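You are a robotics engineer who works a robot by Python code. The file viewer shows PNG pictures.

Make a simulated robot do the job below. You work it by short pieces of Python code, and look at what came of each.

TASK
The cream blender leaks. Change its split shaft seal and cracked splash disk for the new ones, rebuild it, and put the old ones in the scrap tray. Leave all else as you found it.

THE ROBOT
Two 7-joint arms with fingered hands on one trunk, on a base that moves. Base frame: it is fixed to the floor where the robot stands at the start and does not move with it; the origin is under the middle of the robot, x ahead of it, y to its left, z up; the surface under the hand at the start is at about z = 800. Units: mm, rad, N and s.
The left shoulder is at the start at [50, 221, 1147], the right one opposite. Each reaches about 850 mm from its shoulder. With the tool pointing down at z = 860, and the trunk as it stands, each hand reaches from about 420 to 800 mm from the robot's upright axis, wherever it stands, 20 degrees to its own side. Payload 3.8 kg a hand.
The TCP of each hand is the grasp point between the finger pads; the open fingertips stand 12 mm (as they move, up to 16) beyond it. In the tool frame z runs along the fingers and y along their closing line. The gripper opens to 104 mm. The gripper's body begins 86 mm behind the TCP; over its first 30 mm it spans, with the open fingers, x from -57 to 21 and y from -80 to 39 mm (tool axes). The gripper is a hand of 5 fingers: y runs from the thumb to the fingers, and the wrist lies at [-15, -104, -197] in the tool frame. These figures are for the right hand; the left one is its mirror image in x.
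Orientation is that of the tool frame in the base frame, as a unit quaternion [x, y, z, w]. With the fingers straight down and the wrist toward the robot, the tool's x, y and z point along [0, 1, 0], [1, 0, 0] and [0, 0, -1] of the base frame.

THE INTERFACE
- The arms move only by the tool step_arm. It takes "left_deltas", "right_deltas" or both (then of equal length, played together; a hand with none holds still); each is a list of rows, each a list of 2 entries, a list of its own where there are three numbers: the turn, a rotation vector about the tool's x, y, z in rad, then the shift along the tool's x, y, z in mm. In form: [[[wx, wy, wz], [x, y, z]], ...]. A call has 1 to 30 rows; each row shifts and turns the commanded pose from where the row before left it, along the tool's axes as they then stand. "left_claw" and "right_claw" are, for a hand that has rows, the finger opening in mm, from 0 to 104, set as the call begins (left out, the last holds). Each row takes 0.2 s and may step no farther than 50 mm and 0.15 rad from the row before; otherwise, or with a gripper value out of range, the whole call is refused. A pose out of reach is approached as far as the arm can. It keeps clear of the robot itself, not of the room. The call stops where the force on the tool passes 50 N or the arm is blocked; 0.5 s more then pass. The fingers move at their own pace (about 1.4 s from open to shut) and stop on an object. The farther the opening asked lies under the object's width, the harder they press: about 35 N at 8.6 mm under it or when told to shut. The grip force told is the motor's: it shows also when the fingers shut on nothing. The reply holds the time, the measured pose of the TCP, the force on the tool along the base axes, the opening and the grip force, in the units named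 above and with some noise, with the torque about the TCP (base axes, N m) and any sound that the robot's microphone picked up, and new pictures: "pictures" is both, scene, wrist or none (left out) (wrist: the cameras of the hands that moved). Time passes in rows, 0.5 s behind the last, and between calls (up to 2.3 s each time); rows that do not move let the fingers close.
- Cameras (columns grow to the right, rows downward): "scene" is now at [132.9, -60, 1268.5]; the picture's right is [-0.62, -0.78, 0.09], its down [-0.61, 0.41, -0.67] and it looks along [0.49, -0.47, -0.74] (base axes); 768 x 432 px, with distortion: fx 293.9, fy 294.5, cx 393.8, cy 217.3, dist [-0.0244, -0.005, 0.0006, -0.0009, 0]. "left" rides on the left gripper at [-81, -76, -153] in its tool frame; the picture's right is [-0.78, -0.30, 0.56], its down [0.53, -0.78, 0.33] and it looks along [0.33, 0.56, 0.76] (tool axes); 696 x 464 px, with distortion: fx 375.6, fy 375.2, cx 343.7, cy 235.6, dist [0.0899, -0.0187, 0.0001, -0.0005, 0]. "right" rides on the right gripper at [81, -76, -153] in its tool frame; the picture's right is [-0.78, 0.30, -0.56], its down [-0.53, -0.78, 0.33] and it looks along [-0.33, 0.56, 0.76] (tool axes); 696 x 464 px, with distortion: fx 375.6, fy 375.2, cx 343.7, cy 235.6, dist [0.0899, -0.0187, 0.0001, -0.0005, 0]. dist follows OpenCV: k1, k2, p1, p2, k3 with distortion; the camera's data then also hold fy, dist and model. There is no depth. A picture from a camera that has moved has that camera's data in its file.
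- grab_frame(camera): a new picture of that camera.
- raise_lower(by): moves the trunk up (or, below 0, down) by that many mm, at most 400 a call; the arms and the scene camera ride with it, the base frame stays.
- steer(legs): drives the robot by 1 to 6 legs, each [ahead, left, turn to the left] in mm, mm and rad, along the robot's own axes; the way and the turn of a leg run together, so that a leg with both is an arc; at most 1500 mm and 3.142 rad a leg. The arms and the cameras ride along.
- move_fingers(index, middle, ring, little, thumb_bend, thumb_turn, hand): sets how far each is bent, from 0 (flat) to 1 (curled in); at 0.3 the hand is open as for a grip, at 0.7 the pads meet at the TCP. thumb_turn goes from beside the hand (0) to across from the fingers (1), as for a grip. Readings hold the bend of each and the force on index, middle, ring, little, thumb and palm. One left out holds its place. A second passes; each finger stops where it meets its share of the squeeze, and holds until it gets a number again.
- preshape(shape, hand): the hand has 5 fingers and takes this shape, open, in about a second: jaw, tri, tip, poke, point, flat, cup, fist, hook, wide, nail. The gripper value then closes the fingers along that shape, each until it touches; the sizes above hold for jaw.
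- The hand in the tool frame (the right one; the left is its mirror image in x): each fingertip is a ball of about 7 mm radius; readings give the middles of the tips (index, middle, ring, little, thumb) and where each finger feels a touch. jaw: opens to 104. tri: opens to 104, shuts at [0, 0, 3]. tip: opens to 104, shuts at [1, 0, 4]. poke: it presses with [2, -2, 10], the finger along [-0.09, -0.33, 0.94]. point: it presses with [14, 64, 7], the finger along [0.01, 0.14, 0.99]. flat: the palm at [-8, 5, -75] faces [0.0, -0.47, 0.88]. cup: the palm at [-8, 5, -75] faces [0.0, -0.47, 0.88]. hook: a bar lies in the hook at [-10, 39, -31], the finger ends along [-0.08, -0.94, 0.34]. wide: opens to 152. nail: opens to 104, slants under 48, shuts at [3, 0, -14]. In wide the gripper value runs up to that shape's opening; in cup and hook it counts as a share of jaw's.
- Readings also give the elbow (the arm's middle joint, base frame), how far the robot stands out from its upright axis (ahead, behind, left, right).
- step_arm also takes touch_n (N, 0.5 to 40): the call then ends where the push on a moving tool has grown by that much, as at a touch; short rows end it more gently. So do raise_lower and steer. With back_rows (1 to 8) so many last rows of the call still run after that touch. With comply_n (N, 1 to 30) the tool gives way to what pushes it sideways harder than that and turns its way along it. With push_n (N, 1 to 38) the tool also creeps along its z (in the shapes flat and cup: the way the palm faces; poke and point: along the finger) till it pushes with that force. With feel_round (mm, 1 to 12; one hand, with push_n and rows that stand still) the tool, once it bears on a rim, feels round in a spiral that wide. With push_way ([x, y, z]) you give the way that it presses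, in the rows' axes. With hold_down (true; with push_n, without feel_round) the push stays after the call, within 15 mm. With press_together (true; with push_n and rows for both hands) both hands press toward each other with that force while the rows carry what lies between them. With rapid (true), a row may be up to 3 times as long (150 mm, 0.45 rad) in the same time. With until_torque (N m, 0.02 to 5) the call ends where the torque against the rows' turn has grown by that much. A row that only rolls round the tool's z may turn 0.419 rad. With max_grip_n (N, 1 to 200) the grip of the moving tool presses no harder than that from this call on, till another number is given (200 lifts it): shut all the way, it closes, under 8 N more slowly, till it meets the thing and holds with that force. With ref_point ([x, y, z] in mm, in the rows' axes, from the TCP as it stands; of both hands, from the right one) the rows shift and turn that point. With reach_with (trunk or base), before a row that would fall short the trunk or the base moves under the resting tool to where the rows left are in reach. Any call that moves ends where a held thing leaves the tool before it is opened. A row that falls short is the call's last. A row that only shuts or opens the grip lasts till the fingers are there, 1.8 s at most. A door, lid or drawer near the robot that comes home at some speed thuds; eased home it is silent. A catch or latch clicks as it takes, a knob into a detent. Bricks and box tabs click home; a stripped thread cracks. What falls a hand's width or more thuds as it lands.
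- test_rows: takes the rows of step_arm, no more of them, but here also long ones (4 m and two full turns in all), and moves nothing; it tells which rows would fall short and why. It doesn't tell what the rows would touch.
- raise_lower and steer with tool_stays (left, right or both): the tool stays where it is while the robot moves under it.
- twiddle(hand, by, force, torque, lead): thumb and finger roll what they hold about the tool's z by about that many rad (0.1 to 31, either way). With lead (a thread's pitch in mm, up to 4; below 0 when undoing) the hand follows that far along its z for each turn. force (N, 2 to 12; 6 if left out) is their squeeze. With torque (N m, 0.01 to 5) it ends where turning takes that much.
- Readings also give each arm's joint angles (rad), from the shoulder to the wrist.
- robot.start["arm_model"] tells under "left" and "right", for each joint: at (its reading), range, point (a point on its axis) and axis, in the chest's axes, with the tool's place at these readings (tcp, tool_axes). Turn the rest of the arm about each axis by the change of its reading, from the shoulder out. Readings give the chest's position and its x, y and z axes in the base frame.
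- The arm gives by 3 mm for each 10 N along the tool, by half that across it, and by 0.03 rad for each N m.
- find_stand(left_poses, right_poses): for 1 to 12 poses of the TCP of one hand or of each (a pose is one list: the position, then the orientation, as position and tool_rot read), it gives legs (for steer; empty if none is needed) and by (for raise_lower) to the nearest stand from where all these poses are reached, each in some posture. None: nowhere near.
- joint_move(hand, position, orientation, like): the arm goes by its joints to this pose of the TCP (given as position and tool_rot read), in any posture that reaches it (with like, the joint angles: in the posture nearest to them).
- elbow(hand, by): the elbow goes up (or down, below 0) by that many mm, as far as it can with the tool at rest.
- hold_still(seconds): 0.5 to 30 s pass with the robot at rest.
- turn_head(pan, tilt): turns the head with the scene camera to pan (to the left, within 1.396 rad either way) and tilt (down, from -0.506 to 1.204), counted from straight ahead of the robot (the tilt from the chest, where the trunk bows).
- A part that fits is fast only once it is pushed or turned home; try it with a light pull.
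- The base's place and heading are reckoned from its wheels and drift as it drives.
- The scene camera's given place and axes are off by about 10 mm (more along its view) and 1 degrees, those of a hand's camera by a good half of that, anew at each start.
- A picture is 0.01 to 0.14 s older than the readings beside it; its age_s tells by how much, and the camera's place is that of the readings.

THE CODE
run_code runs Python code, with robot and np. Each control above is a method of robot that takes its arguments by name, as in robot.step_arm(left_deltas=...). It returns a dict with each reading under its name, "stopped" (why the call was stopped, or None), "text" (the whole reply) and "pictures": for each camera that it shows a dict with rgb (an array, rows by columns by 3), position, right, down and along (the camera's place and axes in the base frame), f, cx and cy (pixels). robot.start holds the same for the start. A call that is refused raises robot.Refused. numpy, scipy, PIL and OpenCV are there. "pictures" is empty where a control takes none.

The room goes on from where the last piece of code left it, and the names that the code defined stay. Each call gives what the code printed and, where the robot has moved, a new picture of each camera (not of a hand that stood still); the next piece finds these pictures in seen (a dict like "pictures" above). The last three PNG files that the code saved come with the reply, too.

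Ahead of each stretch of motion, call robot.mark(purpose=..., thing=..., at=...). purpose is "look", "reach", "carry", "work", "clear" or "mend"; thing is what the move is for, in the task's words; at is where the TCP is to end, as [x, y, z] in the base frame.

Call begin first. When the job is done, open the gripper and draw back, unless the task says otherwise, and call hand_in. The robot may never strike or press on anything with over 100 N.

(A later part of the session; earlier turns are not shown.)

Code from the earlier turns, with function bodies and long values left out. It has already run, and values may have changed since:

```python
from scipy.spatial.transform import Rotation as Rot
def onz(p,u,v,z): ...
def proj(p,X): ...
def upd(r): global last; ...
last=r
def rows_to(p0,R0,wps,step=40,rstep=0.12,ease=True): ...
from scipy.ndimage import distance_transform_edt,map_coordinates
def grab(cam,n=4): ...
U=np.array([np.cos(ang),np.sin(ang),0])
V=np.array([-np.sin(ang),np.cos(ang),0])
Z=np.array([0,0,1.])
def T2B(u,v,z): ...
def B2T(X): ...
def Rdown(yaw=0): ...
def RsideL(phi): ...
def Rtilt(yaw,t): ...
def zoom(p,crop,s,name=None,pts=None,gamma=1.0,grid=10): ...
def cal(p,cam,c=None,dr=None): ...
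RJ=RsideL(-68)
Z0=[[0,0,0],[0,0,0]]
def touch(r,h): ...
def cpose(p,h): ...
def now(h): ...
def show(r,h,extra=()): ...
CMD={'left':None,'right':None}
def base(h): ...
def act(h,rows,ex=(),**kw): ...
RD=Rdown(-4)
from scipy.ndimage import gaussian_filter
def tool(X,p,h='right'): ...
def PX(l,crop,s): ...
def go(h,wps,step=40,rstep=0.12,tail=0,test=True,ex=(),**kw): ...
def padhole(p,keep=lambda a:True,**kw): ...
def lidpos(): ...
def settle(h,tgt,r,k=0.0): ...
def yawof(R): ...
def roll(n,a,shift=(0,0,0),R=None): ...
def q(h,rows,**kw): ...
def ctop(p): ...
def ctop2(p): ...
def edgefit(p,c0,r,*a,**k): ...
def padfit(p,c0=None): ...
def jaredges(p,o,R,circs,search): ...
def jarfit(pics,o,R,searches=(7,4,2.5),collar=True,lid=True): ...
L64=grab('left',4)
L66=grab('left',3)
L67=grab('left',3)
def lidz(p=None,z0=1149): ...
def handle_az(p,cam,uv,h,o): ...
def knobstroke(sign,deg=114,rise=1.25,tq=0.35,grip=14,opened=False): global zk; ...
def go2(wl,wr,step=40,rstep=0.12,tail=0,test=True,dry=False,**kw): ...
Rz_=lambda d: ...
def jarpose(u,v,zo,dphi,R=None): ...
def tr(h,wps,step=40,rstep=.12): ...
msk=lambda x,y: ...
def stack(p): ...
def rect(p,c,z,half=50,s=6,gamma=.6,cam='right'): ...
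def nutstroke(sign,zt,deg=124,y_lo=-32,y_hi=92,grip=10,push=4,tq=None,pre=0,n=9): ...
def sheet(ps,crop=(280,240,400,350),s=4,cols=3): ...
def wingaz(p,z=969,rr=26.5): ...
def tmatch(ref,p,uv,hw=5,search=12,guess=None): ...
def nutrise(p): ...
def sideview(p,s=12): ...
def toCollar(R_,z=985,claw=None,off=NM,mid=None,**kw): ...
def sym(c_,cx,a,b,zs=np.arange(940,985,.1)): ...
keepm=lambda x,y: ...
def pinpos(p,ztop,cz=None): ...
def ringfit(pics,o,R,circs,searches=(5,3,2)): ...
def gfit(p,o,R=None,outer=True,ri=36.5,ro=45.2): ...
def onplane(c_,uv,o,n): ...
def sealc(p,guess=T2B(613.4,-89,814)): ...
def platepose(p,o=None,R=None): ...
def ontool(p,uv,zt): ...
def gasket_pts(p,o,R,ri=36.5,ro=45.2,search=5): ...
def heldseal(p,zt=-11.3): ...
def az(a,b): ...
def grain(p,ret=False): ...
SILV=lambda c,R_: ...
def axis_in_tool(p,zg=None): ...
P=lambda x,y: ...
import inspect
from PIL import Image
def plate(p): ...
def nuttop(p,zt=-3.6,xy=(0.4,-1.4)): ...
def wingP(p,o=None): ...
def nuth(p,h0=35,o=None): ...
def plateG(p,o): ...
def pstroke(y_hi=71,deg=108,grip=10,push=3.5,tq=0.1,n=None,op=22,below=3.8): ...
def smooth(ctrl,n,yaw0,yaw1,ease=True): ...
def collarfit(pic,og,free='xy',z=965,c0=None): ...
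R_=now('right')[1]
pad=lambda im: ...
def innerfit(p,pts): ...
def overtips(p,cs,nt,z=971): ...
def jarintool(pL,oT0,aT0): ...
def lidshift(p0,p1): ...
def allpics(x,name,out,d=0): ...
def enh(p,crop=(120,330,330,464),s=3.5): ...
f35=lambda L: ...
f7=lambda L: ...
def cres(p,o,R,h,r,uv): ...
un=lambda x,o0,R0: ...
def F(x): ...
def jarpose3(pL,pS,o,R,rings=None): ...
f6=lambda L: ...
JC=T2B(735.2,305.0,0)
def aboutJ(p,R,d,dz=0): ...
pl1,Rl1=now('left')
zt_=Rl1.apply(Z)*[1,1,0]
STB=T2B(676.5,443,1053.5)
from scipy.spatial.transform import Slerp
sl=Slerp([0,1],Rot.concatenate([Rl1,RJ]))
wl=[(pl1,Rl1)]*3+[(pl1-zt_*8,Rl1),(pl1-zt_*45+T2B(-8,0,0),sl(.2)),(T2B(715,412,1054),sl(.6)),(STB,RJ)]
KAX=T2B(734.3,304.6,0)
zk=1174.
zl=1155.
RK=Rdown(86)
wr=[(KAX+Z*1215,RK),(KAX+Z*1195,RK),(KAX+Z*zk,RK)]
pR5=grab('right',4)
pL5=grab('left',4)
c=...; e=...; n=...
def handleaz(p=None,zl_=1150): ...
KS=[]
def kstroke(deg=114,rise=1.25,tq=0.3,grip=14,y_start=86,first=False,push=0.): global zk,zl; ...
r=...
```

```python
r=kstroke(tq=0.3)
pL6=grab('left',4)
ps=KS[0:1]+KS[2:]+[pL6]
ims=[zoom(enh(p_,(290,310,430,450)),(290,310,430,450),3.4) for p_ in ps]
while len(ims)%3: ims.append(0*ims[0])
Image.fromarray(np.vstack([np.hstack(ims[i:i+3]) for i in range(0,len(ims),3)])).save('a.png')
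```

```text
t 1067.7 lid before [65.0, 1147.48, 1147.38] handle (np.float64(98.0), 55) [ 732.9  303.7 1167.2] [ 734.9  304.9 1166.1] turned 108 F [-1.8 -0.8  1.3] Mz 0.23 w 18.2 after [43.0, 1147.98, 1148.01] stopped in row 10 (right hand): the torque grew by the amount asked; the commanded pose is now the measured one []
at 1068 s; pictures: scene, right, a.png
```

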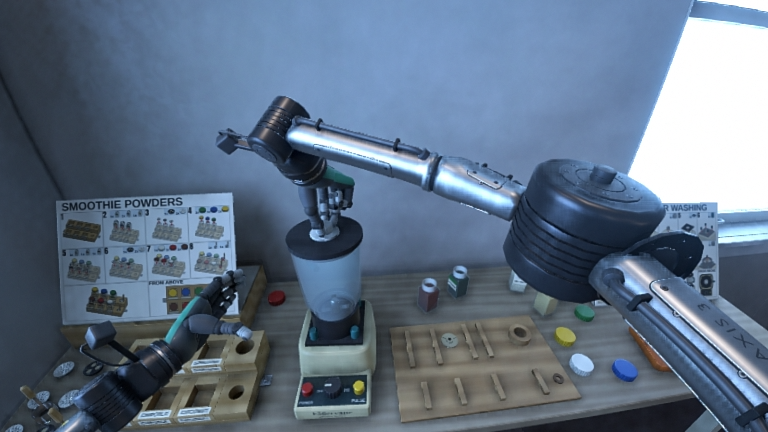

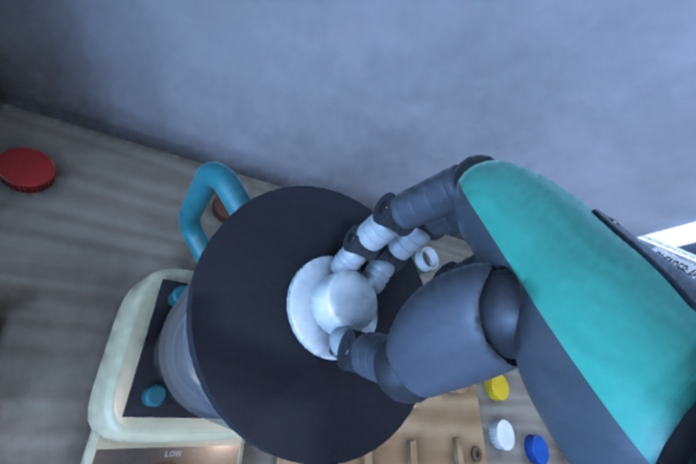

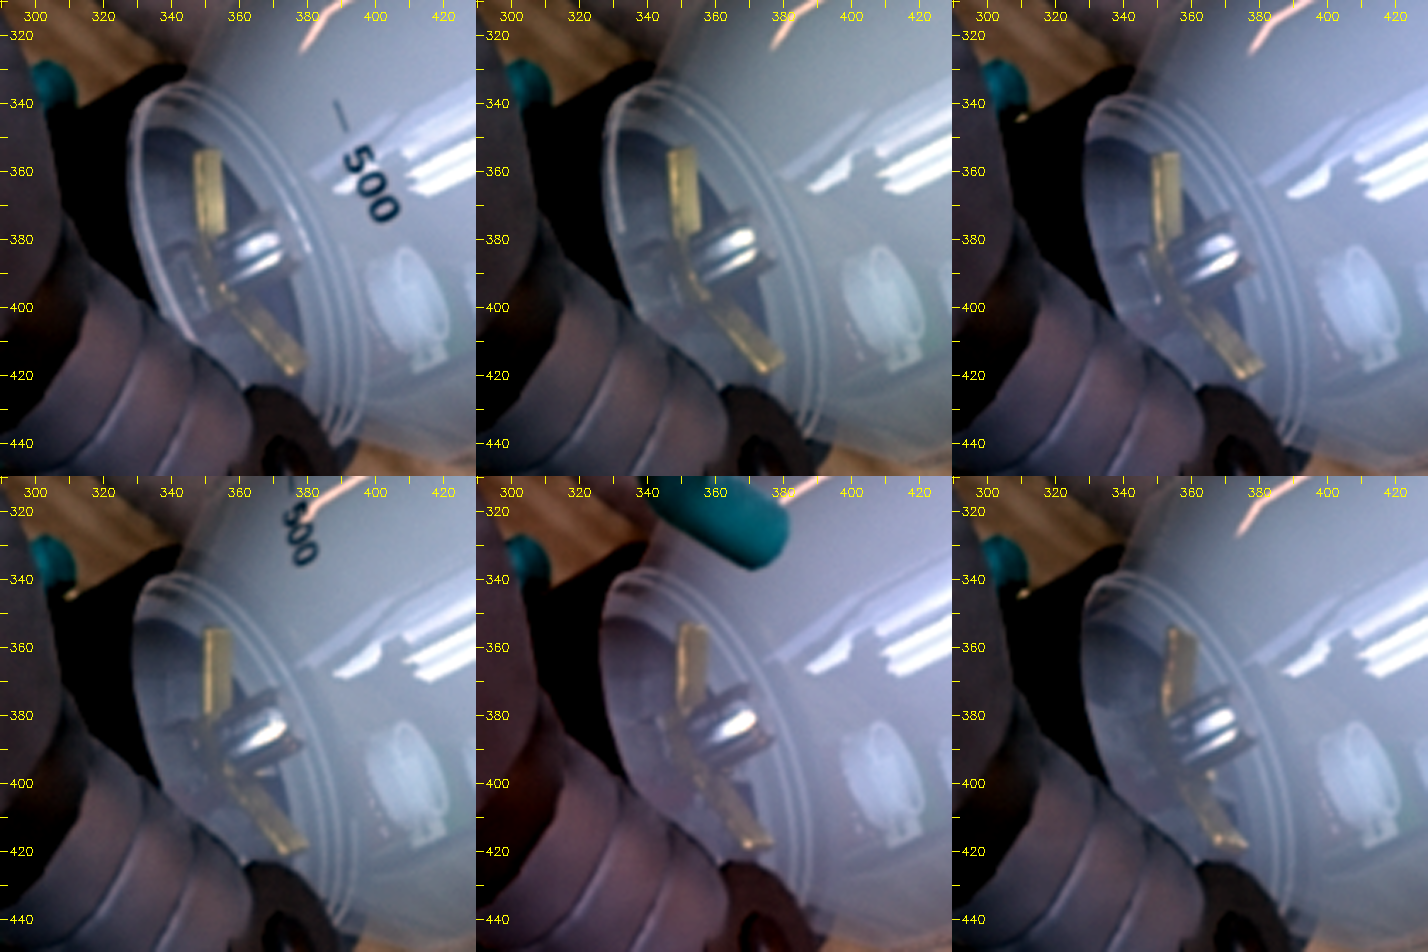

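```python
import linecache
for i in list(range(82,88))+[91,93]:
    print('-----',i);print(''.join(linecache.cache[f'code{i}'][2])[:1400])
Image.fromarray(np.hstack([zoom(enh(p_,(280,300,440,460)),(280,300,440,460),4.5) for p_ in (L66,grab('left',4))])).save('a.png')
print(B2T(cpose(L66,'left')[0]),lidz(L66,1149),lidz(L64,1149),lidz(L67,1149))
```

```text
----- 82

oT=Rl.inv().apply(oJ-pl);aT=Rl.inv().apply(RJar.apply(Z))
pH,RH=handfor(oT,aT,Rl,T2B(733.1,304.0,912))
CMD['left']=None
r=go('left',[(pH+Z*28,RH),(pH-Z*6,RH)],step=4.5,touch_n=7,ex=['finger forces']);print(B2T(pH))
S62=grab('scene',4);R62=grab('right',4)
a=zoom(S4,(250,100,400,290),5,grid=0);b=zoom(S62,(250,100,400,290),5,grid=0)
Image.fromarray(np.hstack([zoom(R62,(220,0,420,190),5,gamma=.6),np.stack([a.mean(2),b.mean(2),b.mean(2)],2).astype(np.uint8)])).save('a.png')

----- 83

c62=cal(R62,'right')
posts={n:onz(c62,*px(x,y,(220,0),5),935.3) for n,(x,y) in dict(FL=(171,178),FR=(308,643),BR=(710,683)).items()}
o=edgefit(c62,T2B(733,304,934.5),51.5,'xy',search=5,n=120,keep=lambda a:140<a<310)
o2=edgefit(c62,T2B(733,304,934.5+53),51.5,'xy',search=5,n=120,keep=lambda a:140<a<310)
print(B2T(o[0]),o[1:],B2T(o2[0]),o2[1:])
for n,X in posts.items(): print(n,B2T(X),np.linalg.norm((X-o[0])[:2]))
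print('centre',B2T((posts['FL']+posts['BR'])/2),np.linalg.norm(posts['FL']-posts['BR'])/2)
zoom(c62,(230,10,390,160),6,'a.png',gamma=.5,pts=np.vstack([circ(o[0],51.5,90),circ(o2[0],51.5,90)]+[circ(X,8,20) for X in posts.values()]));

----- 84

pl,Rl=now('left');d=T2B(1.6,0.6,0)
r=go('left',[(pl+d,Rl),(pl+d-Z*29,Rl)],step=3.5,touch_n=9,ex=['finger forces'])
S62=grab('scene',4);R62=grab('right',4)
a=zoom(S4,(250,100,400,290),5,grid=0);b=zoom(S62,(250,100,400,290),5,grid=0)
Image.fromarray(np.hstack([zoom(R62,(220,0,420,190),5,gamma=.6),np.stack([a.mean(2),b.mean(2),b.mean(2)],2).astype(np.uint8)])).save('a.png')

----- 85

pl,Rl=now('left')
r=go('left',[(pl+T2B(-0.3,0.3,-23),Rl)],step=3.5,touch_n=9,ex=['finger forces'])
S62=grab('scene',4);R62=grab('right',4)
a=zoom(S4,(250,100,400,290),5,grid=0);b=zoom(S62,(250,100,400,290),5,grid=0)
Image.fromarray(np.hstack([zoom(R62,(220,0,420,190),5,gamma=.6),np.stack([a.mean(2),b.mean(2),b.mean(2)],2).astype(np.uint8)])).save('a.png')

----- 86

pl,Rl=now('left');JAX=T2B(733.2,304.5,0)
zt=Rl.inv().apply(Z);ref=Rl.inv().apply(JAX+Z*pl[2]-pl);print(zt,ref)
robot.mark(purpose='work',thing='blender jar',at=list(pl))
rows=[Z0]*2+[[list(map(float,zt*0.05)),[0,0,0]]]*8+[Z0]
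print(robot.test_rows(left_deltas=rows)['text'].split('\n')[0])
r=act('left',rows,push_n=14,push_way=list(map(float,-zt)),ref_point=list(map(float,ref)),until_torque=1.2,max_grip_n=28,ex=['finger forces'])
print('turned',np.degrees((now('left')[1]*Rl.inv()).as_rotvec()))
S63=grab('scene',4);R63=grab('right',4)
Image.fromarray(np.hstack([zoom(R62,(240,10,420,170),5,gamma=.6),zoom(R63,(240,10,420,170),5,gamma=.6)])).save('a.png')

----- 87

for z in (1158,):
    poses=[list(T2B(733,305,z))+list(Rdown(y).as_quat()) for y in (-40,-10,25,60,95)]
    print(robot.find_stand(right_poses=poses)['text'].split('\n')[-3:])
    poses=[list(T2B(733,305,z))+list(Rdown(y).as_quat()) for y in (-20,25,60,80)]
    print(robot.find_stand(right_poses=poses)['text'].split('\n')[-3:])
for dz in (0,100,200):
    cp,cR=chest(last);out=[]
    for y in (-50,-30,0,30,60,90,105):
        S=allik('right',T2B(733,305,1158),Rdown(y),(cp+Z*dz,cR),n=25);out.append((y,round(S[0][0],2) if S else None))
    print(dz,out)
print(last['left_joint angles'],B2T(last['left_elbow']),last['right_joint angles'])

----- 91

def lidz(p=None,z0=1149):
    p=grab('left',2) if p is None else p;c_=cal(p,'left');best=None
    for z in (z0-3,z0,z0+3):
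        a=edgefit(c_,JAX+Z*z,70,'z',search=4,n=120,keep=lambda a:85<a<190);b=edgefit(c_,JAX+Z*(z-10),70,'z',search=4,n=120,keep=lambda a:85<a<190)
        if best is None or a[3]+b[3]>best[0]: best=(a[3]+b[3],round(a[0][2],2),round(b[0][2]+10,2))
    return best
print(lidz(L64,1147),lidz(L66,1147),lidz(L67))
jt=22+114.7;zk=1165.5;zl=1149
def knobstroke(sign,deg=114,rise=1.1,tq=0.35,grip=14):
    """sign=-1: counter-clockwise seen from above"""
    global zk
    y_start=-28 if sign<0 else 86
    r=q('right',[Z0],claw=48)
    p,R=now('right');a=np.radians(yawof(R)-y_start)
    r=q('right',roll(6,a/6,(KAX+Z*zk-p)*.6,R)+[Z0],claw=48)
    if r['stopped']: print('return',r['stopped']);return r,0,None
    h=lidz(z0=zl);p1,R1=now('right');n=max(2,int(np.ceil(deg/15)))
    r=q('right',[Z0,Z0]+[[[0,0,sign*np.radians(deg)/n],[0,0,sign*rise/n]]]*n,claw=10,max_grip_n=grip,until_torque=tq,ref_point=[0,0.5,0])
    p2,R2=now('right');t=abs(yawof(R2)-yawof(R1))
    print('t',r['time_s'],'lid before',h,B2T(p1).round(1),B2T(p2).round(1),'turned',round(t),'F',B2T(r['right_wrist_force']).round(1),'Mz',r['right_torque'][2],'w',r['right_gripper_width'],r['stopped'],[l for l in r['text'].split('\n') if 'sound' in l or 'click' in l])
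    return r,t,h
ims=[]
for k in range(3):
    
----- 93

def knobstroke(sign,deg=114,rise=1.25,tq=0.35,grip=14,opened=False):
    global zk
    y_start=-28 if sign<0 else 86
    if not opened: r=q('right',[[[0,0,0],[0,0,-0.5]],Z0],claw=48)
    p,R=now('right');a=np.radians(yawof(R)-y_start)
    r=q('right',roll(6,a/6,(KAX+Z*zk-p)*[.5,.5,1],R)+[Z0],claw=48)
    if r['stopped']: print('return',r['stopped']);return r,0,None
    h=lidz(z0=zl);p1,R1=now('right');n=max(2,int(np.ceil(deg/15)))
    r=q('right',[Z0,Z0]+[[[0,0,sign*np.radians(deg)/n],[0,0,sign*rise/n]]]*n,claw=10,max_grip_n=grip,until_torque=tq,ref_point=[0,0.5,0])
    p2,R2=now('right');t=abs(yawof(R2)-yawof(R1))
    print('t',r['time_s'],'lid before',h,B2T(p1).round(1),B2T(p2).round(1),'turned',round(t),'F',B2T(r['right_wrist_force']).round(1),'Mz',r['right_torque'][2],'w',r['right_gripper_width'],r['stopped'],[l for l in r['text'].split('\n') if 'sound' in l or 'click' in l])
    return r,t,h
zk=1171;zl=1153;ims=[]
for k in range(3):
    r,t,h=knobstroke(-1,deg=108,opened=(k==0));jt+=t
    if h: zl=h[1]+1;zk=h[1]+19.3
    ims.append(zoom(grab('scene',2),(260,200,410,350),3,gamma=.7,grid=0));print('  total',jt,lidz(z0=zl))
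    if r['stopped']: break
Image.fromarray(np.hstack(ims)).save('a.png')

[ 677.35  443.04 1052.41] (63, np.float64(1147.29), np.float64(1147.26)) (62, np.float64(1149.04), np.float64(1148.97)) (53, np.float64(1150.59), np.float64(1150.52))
at 1068 s; pictures: a.png
```

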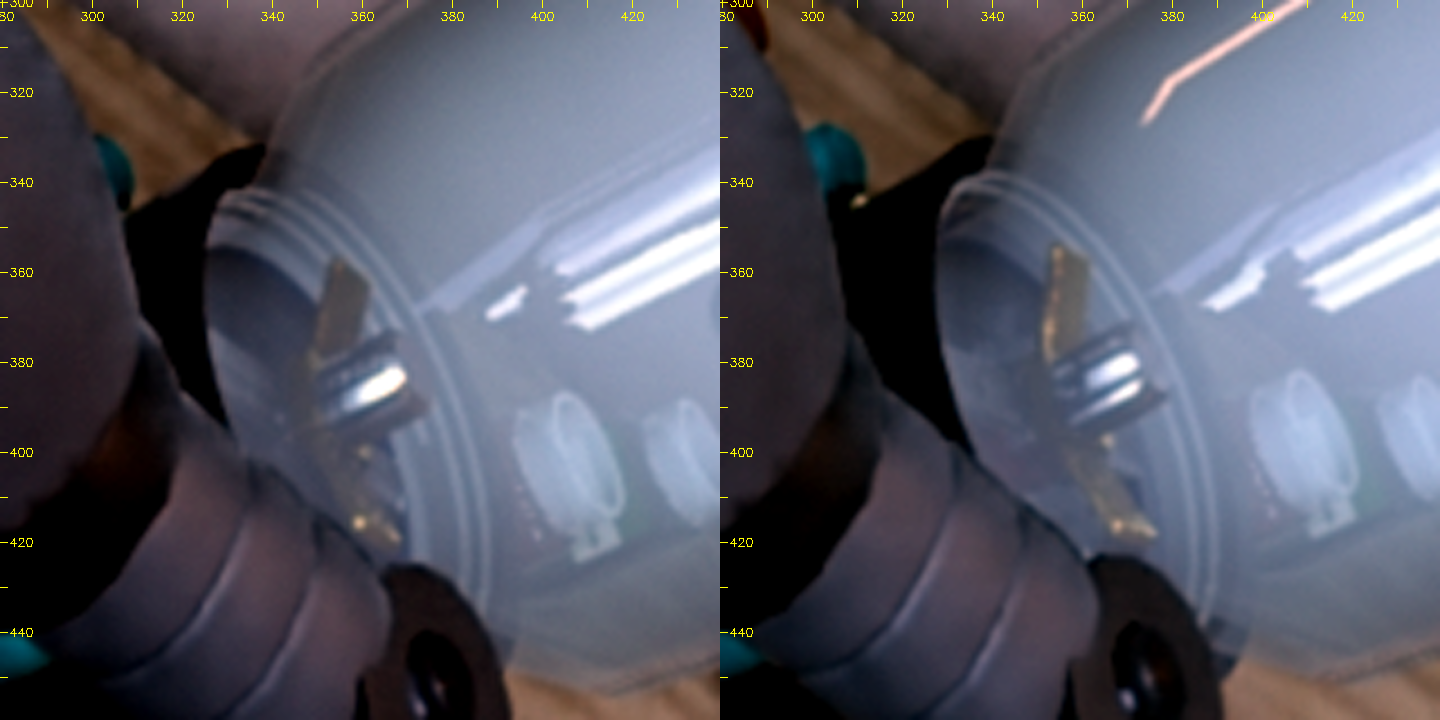

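```python
def handleazR(p,zl_=1148,cam='right',guess=None,span=180):
    cs=cal(p,cam);im=p['rgb'].astype(float)
    teal=gaussian_filter(np.clip(np.minimum(im[...,1],im[...,2])-im[...,0]*1.25,-20,40),0.7);a=np.arange(0,360,1.);sc=[]
    for t in np.radians(a):
        X=np.array([JC+(np.cos(t)*U+np.sin(t)*V)*r_+Z*(zl_-h) for r_,h in ((80,30),(88,31),(96,36),(102,46),(104,60))]);uv=proj(cs,X)
        sc.append(map_coordinates(teal,[uv[:,1],uv[:,0]],order=1,mode='constant',cval=-20).mean())
    sc=np.array(sc)
    if guess is not None: sc[np.abs((a-guess+180)%360-180)>span]=-20
    j=gaussian_filter(sc,3,mode='wrap').argmax();w=np.roll(sc,180-j)[160:201]>(sc[j]-20)/2
    return round(float(j+np.arange(-20,21)[w].mean())%360,1),round(float(sc[j]))
print(handleazR(grab('right',2),guess=15,span=40),handleazR(pR5,1155,guess=215,span=40))
pBefore=grab('left',4)
r=kstroke(deg=112,rise=0.2,tq=0.5,grip=17)
pR7=grab('right',3);pL7=grab('left',4);pS7=grab('scene',3);print(handleazR(pS7,cam='scene',guess=290,span=70),r['right_finger forces'],r['right_fingertips'])
Image.fromarray(np.hstack([zoom(enh(p_,(280,300,440,460)),(280,300,440,460),4.5) for p_ in (pBefore,pL7)])).save('a.png')
```

```text
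(38.0, 40) (211.5, 33)
t 1073.8 lid before [65.0, 1147.54, 1147.39] handle (np.float64(178.0), 55) [ 734.2  305.4 1170.5] [ 734.9  304.2 1167.2] turned 112 F [ 0.3 -1.7  3.4] Mz 0.0 w 7.2 after [22.0, 1148.55, 1146.71] None []
(344.5, 4) [0.1, 0.0, 0.0, 0.0, 0.0, 0.0] [[8.2, 4.9, 2.8], [-9.6, 6.8, 2.4], [-24.9, -4.2, -65.8], [-38.0, -6.5, -70.3], [-0.7, -1.0, -1.5]]
at 1074 s; pictures: scene, right, a.png
```

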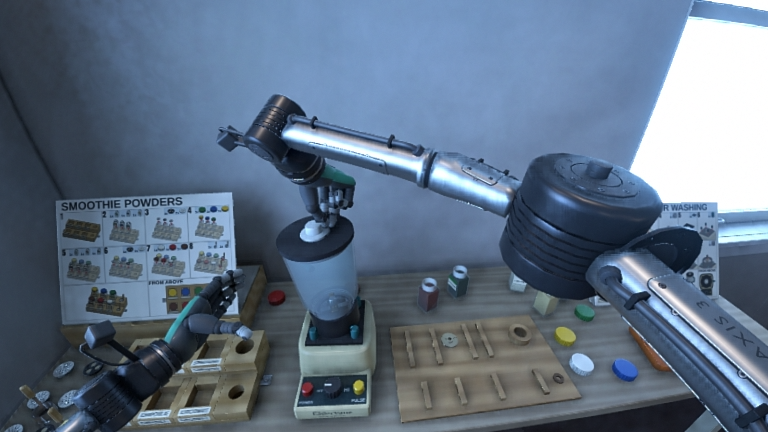

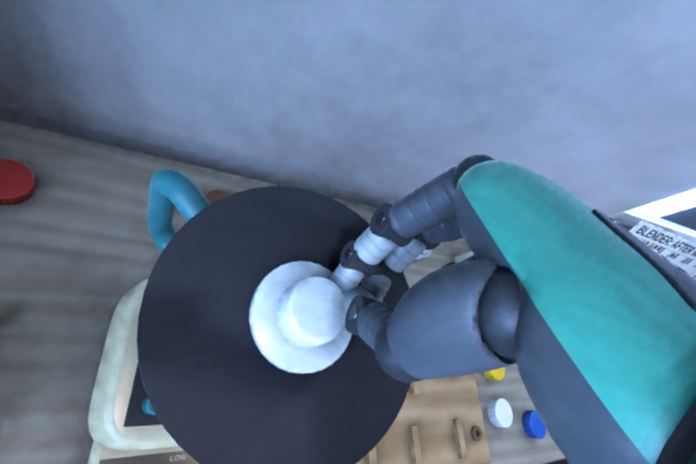

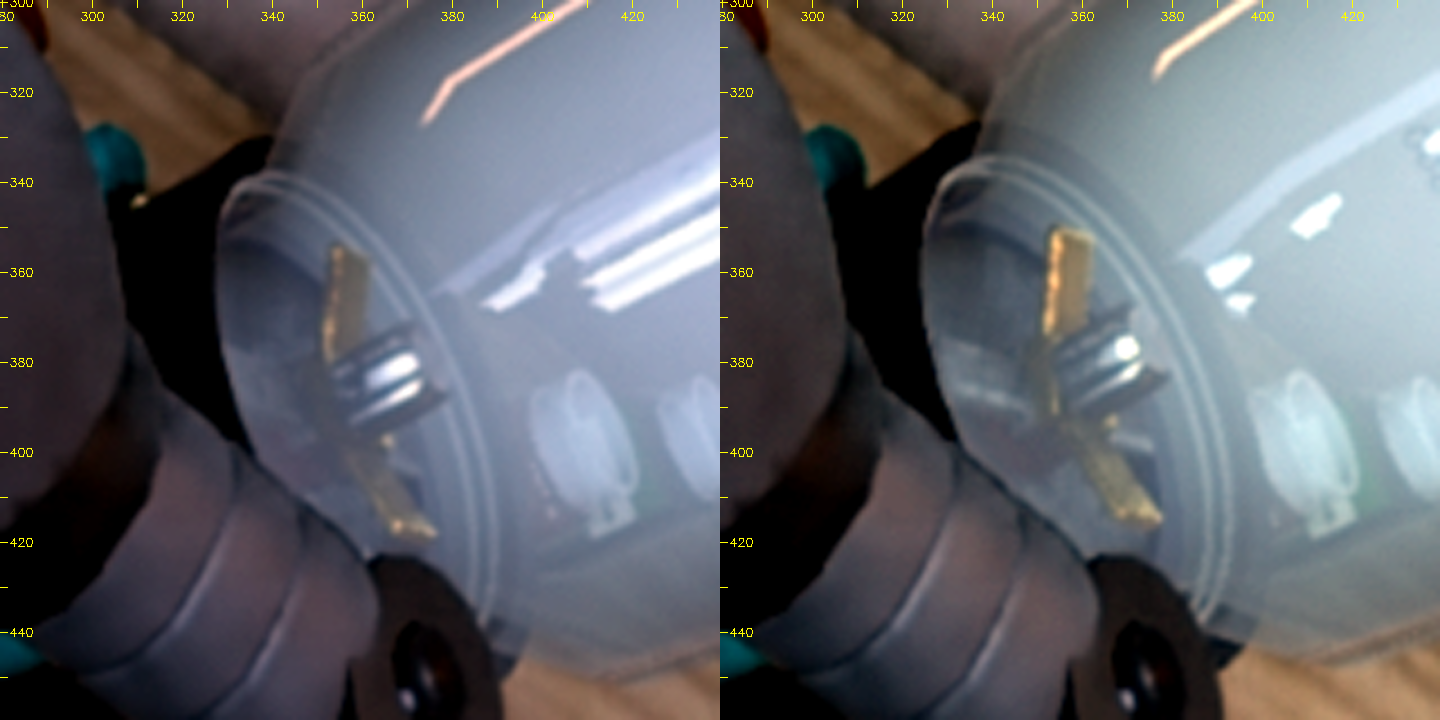

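```python
pR=grab('right',4);c_=cal(pR,'right');pS=grab('scene',4);pL=grab('left',4)
kn=onz(c_,318,310,1176);print('knob',B2T(kn).round(1),tool(kn,pR).round(1))
ax=(kn-(JC+Z*912));ax/=np.linalg.norm(ax)
o,R,e=jarpose3(pL,pS,JC+Z*915,Rot.from_rotvec(np.cross(Z,ax)));print(B2T(o).round(1),B2T(R.apply(Z)).round(3),e,'knob',B2T(o+R.apply(Z)*255).round(1))
r=upd(robot.hold_still(seconds=.5));show(r,'right',['finger forces','fingertips']);print(touch(r,'right'))
zoom(pR,(230,200,450,400),4.5,'a.png',gamma=.7);
```

```text
knob [ 726.9  329.  1176. ] [ 18.9 -18.   -8.7]
[733.9 306.4 916.1] [-0.02  0.07  1.  ] 0.38065245280274196 knob [ 729.3  324.5 1170.4]
t 1074.3 stopped: None | T [ 734.   303.8 1166.8] F [ 1.3 -2.7  5.2] M [-0.03 -0.06  0.02] w 4.0 g 2.1 finger forces=[4.7, 0.0, 0.0, 0.0, 2.4, 0.0] fingertips=[[7.5, 6.0, 3.6], [-8.4, 8.2, 3.0], [-24.3, -5.2, -64.2], [-36.2, -6.0, -68.7], [-2.4, -5.4, 1.1]]
   > stops so far: 1
['right_touch: [[3.5, 7.3, 11.0], -, -, -, [2.2, -8.1, 6.9]]']
at 1074 s; pictures: scene, right, a.png
```

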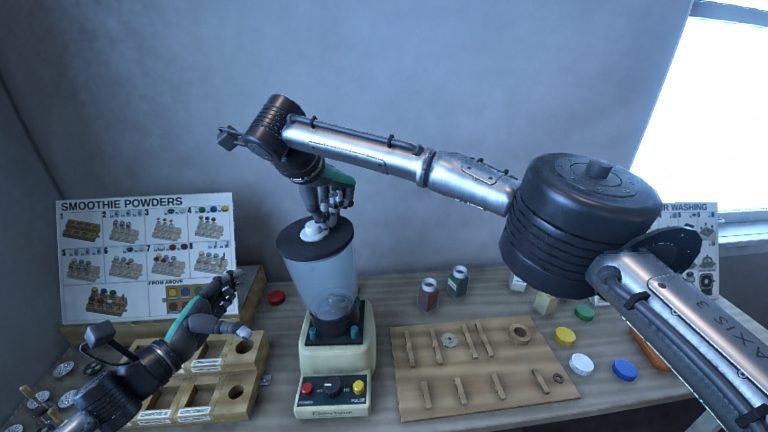

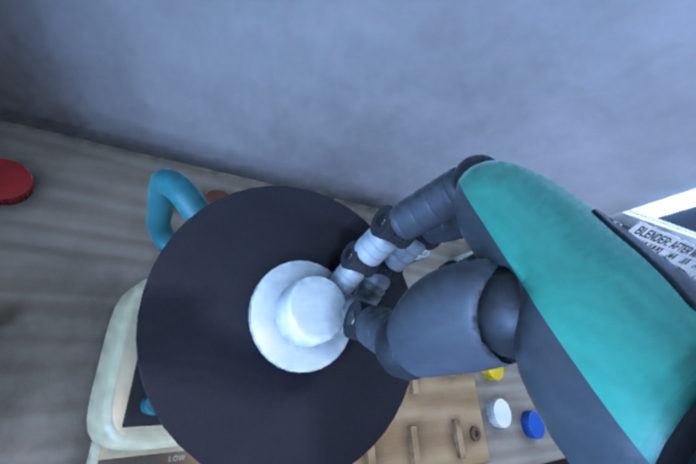

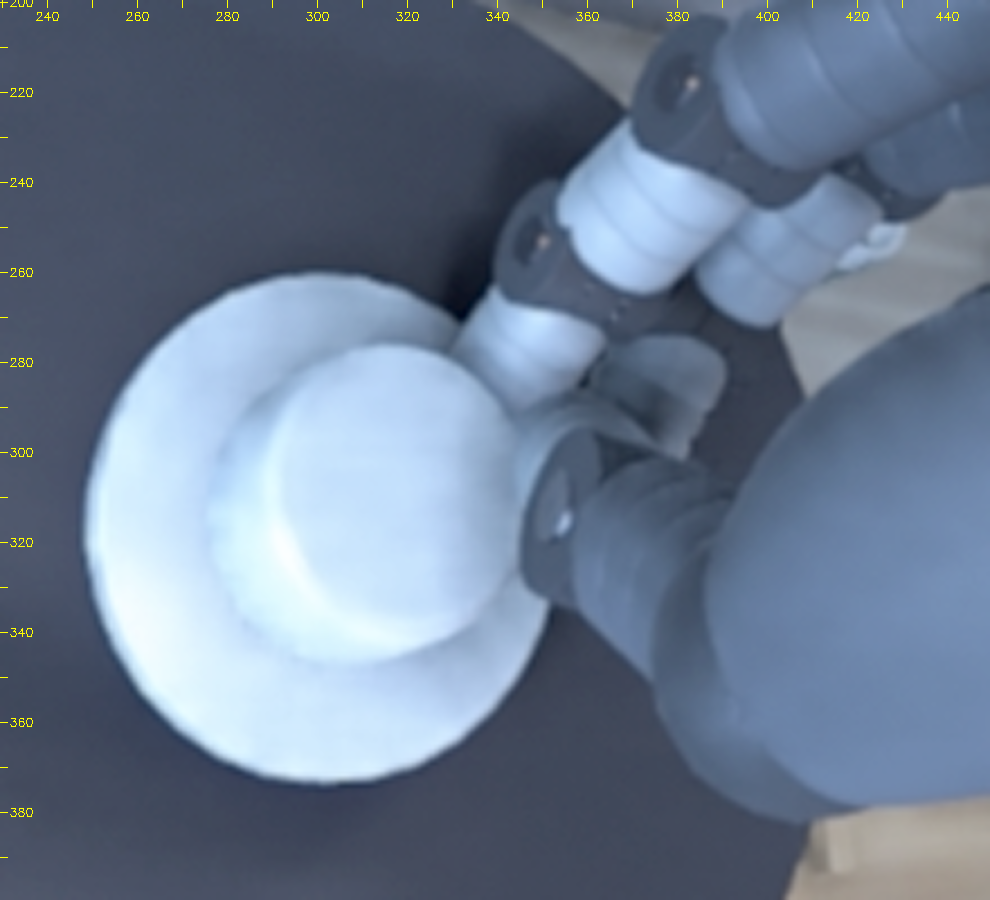

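```python
CMD['right']=None;p,R=now('right');d=T2B(6.5,-25,0)
robot.mark(purpose='mend',thing='jar leaning on the base',at=list(map(float,p+d)))
r=go('right',[(p+d*.15+Z*.5,R),(p+d-Z*1.5,R)],step=2.6,tail=2,ex=['finger forces'])
pR=grab('right',4);pS=grab('scene',4);pL=grab('left',4)
o,R_,e=jarpose3(pL,pS,JC+Z*912,Rot.identity());print(B2T(o).round(1),B2T(R_.apply(Z)).round(3),e,lidz(pL,1148))
```

```text
t 1075.5 stopped: stopped in row 4 (right hand): the held thing left the tool; the commanded pose is now the measured one | T [ 736.6  298.9 1169.6] F [ 1.  -2.1  2.8] M [-0.03 -0.   -0.01] w 9.2 g 0.1 finger forces=[0.1, 0.0, 0.0, 0.0, 4.2, 0.0]
   > stops so far: 1
Traceback (most recent call last):
  File "code254", line 4, in <module>
    r=go('right',[(p+d*.15+Z*.5,R),(p+d-Z*1.5,R)],step=2.6,tail=2,ex=['finger forces'])
  File "code60", line 12, in go
    if r['stopped'] and not any(k in kw for k in ('touch_n','until_torque','feel_round')): raise RuntimeError('unexpected stop')
                                                                                           ^^^^^^^^^^^^^^^^^^^^^^^^^^^^^^^^^^^^^
RuntimeError: unexpected stop
at 1076 s; pictures: scene, right
```

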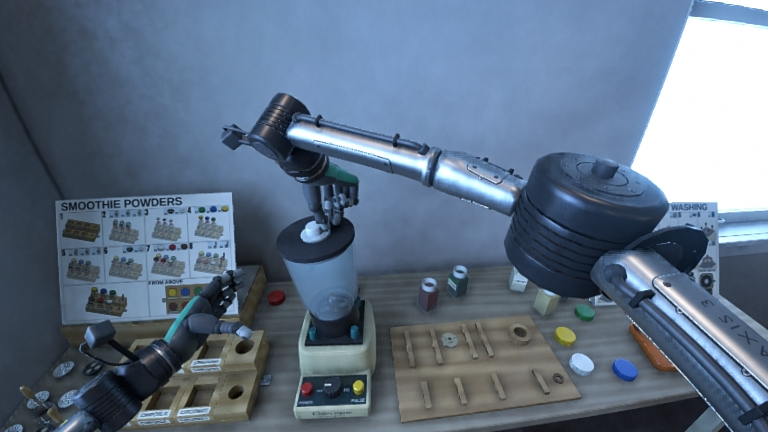

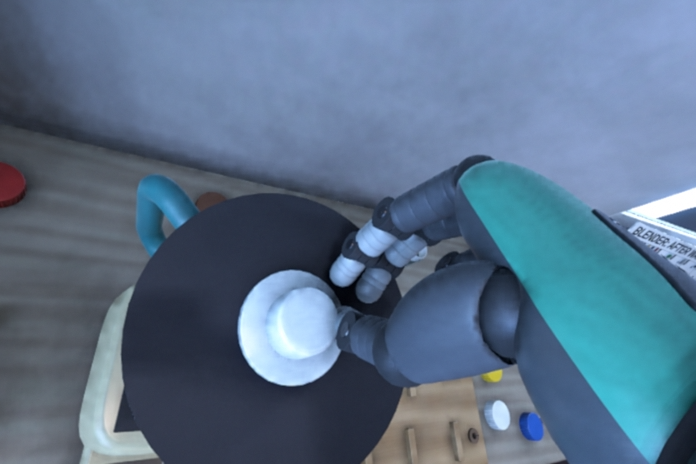

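```python
CMD['right']=None;p,R=now('right');d=T2B(6,-23,0)
r=go('right',[(p+d-Z*2,R)],step=2.6,tail=2,ex=['finger forces'])
pR=grab('right',4);pS=grab('scene',4);pL=grab('left',4)
o,R_,e=jarpose3(pL,pS,JC+Z*912,Rot.identity());print(B2T(o).round(1),B2T(R_.apply(Z)).round(3),e,lidz(pL,1148))
```

```text
t 1078.4 stopped: None | T [ 741.4  276.3 1164.9] F [ 0.2 -0.   0.2] M [0.   0.   0.04] w 11.1 g 0.0 finger forces=[0.0, 0.0, 0.0, 0.0, 0.0, 0.0]
   > stops so far: 1
[733.9 304.3 912.3] [-0.01 -0.    1.  ] 0.2866941697647485 (60, np.float64(1148.01), np.float64(1148.07))
at 1078 s; pictures: scene, right
```

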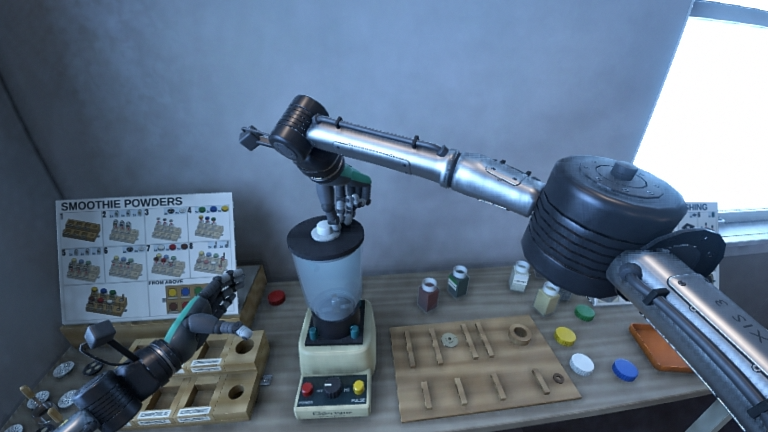

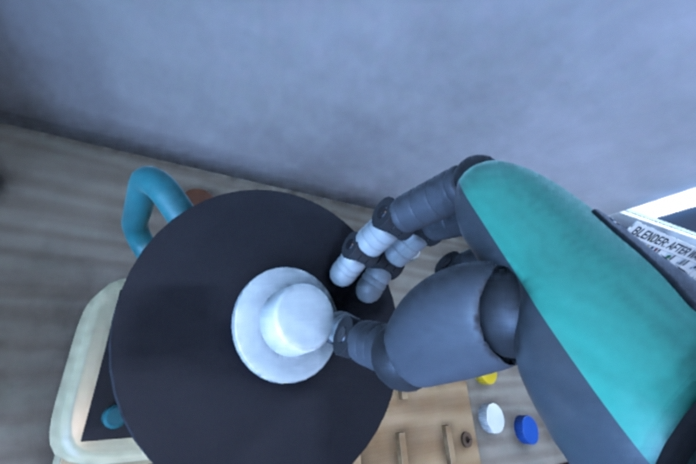

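```python
JC=T2B(734.0,304.6,0)
print('handle',handleazR(pR,guess=35,span=40))
def gripL(phi,z=1052,back=0,off=(0,-4,10)):
    R=RsideL(phi);return JC+Z*z-R.apply(off)-R.apply([0,0,back]),R
CMD['left']=None;CMD['right']=None
for ph in (-30,-36):
    wl=[gripL(-55,back=115),gripL(ph-4,back=70),gripL(ph,back=25),gripL(ph)]
    tr('left',wl,step=30,rstep=.12)
    tr('left',wl+[gripL(ph-(ph+104)*k/4) for k in range(1,5)],step=48,rstep=.148)
p,R=now('right');print(yawof(R))
wr=[(p+T2B(0,-6,25),R),(T2B(715,180,1215),Rdown(-18)),(T2B(690,30,1150),Rdown(-4))]
tr('right',wr)
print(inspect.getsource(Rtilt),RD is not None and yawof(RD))
```

```text
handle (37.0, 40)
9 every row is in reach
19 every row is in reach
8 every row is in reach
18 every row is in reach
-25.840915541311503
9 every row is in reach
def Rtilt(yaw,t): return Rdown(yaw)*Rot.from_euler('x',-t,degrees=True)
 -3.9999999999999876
at 1078 s; pictures: scene
```

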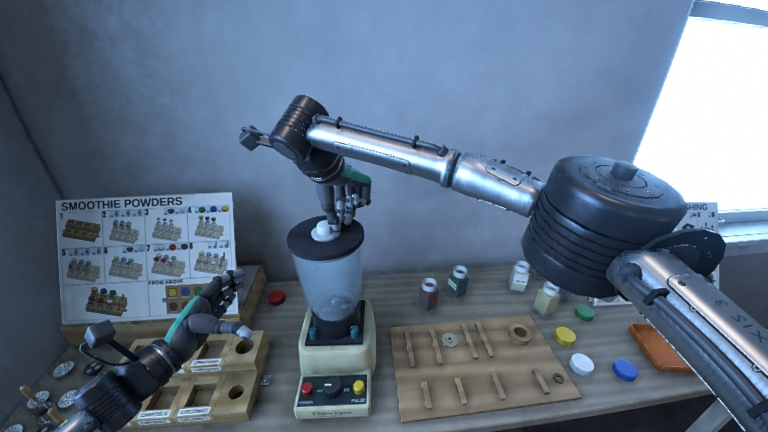

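```python
def trl(h,wps,step=48,rstep=.148):
    p_,R_=base(h);rows=rows_to(p_,R_,wps,step,rstep)
    if len(rows)>30:
        rows=rows_to(p_,R_,wps,200,.45)
    t=robot.test_rows(**{h+'_deltas':rows});print(len(rows),t['text'].split('\n')[0][:200])
for ph in (-15,0,10,20,27):
    wl=[gripL(-55,back=120),gripL((ph-55)/2,back=110),gripL(ph,back=70),gripL(ph)]
    print(ph,end=' ');trl('left',wl)
    print('   ',end=' ');trl('left',wl+[gripL(ph-(ph+104)*k/4) for k in range(1,5)])
print(last['left_joint angles'],[(j['range']) for j in robot.start['arm_model']['left']['joints']] if 'joints' in robot.start['arm_model']['left'] else robot.start['arm_model']['left'].keys())
```

```text
-15 10 every row is in reach
    22 every row is in reach
0 12 every row is in reach
    28 every row is in reach
10 12 every row is in reach
    28 every row is in reach
20 14 every row is in reach
    30 every row is in reach
27 14 left hand would fall short: row 12 (row 12: the arm would meet the robot's body; short by 12.0 mm and 0.105 rad; the last pose is in reach with the trunk moved by -100.0 mm; with reach_with the robot 
    30 left hand would fall short: row 12 (row 12: the arm would meet the robot's body; short by 12.0 mm and 0.105 rad; another posture of the arm reaches the last pose; with reach_with the robot looks for a
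[0.122, 0.888, -0.414, 1.768, -0.173, 0.154, 2.583] dict_keys(['at', 'range', 'point', 'axis', 'slides', 'tcp', 'tool_axes'])
at 1078 s; pictures: scene
```

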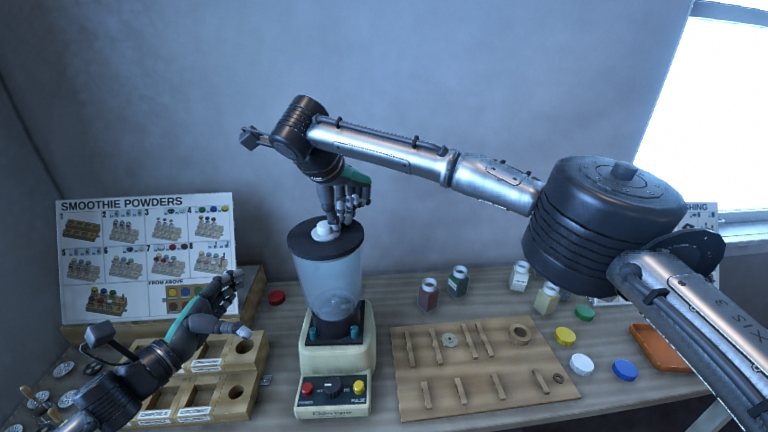

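```python
ph=15
wl=[gripL(-55,back=122),gripL(-28,back=110),gripL(0,back=85),gripL(ph-3,back=55),gripL(ph,back=30),gripL(ph,back=12),gripL(ph,back=5),gripL(ph,back=1)]
p,R=now('right')
wr=[(p+T2B(0,-8,22),R),(T2B(725,200,1212),Rdown(-20)),(T2B(705,60,1195),Rdown(-10)),(T2B(700,-40,1160),Rdown(-4))]
go2(wl,wr,step=(30,40),rstep=.12,dry=True)
robot.mark(purpose='reach',thing='jar',at=list(map(float,wl[-1][0])))
r=go2(wl,wr,step=(30,40),rstep=.12,tail=1,left_claw=152,right_claw=30)
print(r['left_finger forces'],touch(r,'left'))
pS=grab('scene',4);pL=grab('left',4)
o,R_,e=jarpose3(pL,pS,JC+Z*912,Rot.identity());print(B2T(o).round(1),B2T(R_.apply(Z)).round(3),e,tool(o+R_.apply(Z)*140,pL,'left').round(1),tool(JC+Z*1052,pL,'left').round(1))
```

```text
rows 17 10
every row is in reach
left fingertips at the last pose, as now bent (base frame): [[782.0, 61.0, 1057.0], [784.0, 62.0, 1039.0], [780.0, 63.0, 1023.0], [759.0, 61.0, 1005.0], [753.0, -102.0, 1051.0]]
right fingertips at the last pose, as now bent (base frame): [[635.0, -326.0, 1158.0], [627.0, -341.0, 1158.0], [602.0, -347.0, 1218.0], [595.0, -357.0, 1224.0], [607.0, -321.0, 1159.0]]
rows 17 10
t 1084.4 stopped: None | T [ 719.8  305.4 1050.3] F [-1.2 -0.5  0.5] M [-0.01  0.    0.  ] w 151.8 g 0.0 
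   > stops so far: 1
t 1084.4 stopped: None | T [ 699.7  -41.4 1162.9] F [ 0.  -0.5 -0.6] M [ 0.    0.01 -0.01] w 29.3 g 0.0 
   > stops so far: 1
[0.0, 0.1, 0.1, 0.0, 0.5, 0.0] ['left_touch: [-, -, -, -, [0.6, -57.4, -21.8]]']
[733.2 305.6 912.5] [-0.01 -0.01  1.  ] 0.35897442747428027 [-2.2 -4.4 11.7] [-1.7 -4.4 13.5]
at 1084 s; pictures: scene, right, left
```

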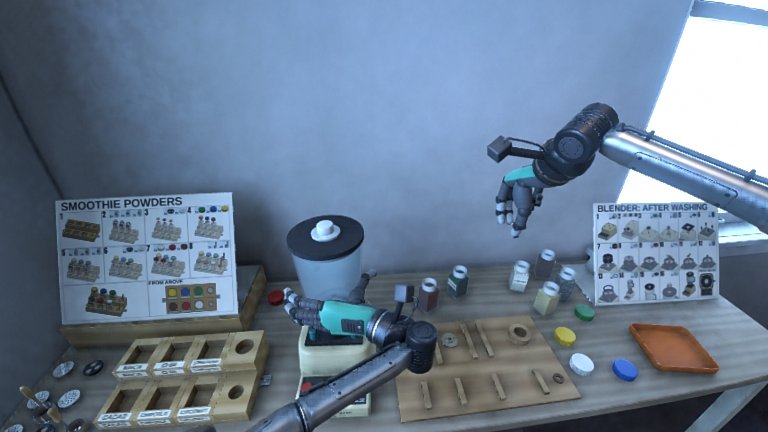

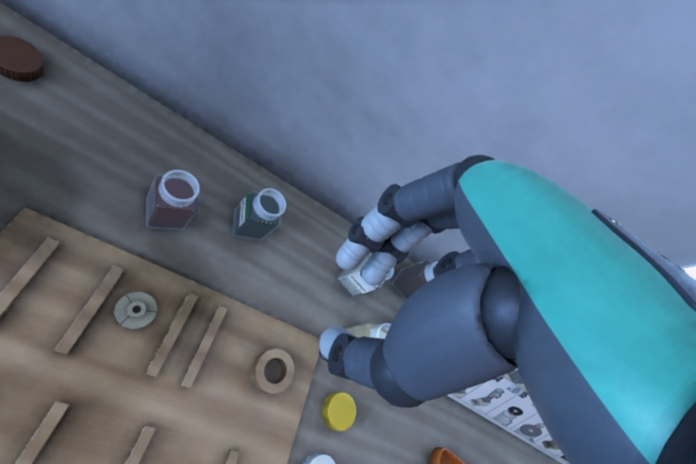

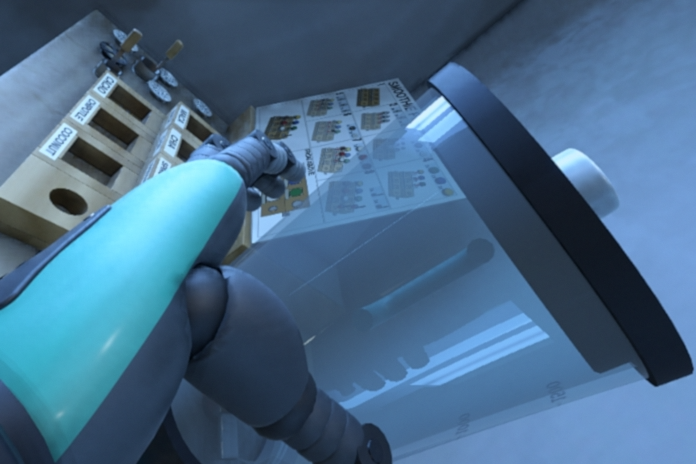

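```python
r=act('left',[Z0,[[0,0,0],[0,0.5,-1]],[[0,0,0],[0,0.5,-1]],Z0,Z0,Z0],claw=90,max_grip_n=28,ex=['finger forces'])
pS=grab('scene',4);pLg=grab('left',4)
o,R_,e=jarpose3(pLg,pS,JC+Z*912,Rot.identity());print(B2T(o).round(1),B2T(R_.apply(Z)).round(3),e,tool(o+R_.apply(Z)*140,pLg,'left').round(1),touch(r,'left'))
```

```text
t 1086.6 stopped: None | T [ 717.8  306.7 1049.9] F [-1.8  1.7  0.9] M [ 0.21 -0.01  0.04] w 108.2 g 28.0 finger forces=[20.5, 10.3, 4.8, 0.0, 32.1, 0.0]
   > stops so far: 1
[734.9 306.6 912.6] [ 0.   -0.02  1.  ] 0.43067657753294886 [-2.8 -6.7 16.4] ['left_touch: [[-6.1, 52.4, -3.4], [10.9, 54.0, 4.5], [27.1, 51.6, 2.6], -, [0.1, -66.4, -4.8]]']
at 1087 s; pictures: scene, left
```

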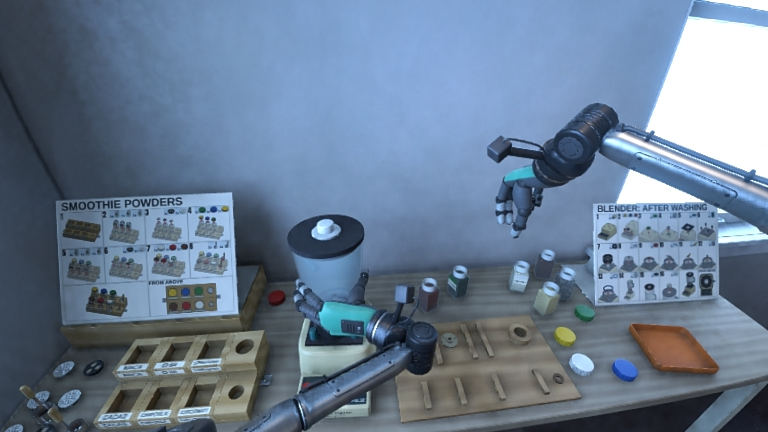

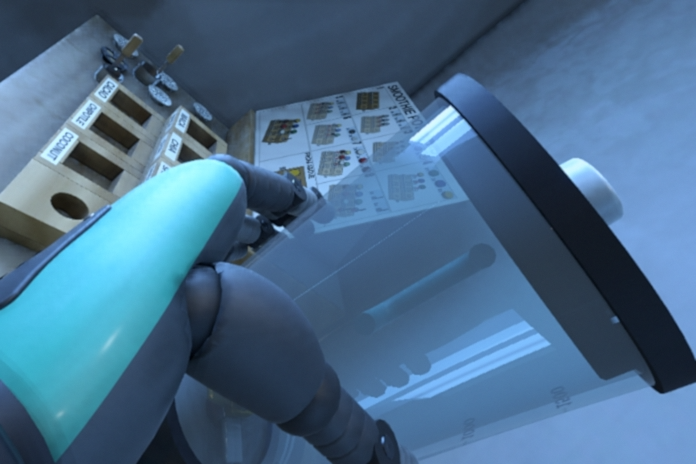

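```python
def jturn(deg,n,push=14,tq=0.7,pre=0):
    pl,Rl=now('left');zt=Rl.inv().apply(Z);ref=np.array([0,-6.3,15.5])
    rows=[Z0]*pre+[[list(map(float,-zt*np.radians(deg)/n)),[0,0,0]]]*n
    kw=dict(push_n=push,push_way=list(map(float,-zt))) if push else {}
    if tq: kw['until_torque']=tq
    r=act('left',rows,ref_point=list(map(float,ref)),ex=['finger forces'],**kw)
    p2,R2=now('left');F=np.array(r['left_wrist_force']);M=np.array(r['left_torque'])-np.cross(R2.apply(ref),F)
    print('turned',np.degrees((R2*Rl.inv()).as_rotvec()).round(1),'Mz about axis',M[2].round(2),'phi',round(np.degrees(np.arctan2(*B2T(R2.apply(Z))[[1,0]])),1))
    return r
robot.mark(purpose='work',thing='jar',at=list(map(float,gripL(-104)[0])))
r=jturn(24,12,pre=3)
pLt=grab('left',5);print(lidshift(pLg,pLt))
Image.fromarray(np.hstack([zoom(enh(p_,(140,200,560,464)),(140,200,560,464),2.1) for p_ in (pLg,pLt)])).save('a.png')
```

```text
t 1090.9 stopped: None | T [ 719.7  314.1 1045.8] F [-2.4  3.4 13.2] M [0.25 0.01 0.68] w 108.3 g 28.5 finger forces=[19.6, 10.3, 4.6, 0.0, 27.8, 0.0]
   > stops so far: 1
turned [ -0.2  -0.7 -22.9] Mz about axis -28.24 phi -7.8
[(10.0, 10.0), (10.0, -3.17), (2.77, -10.0)]
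at 1091 s; pictures: scene, left, a.png
```

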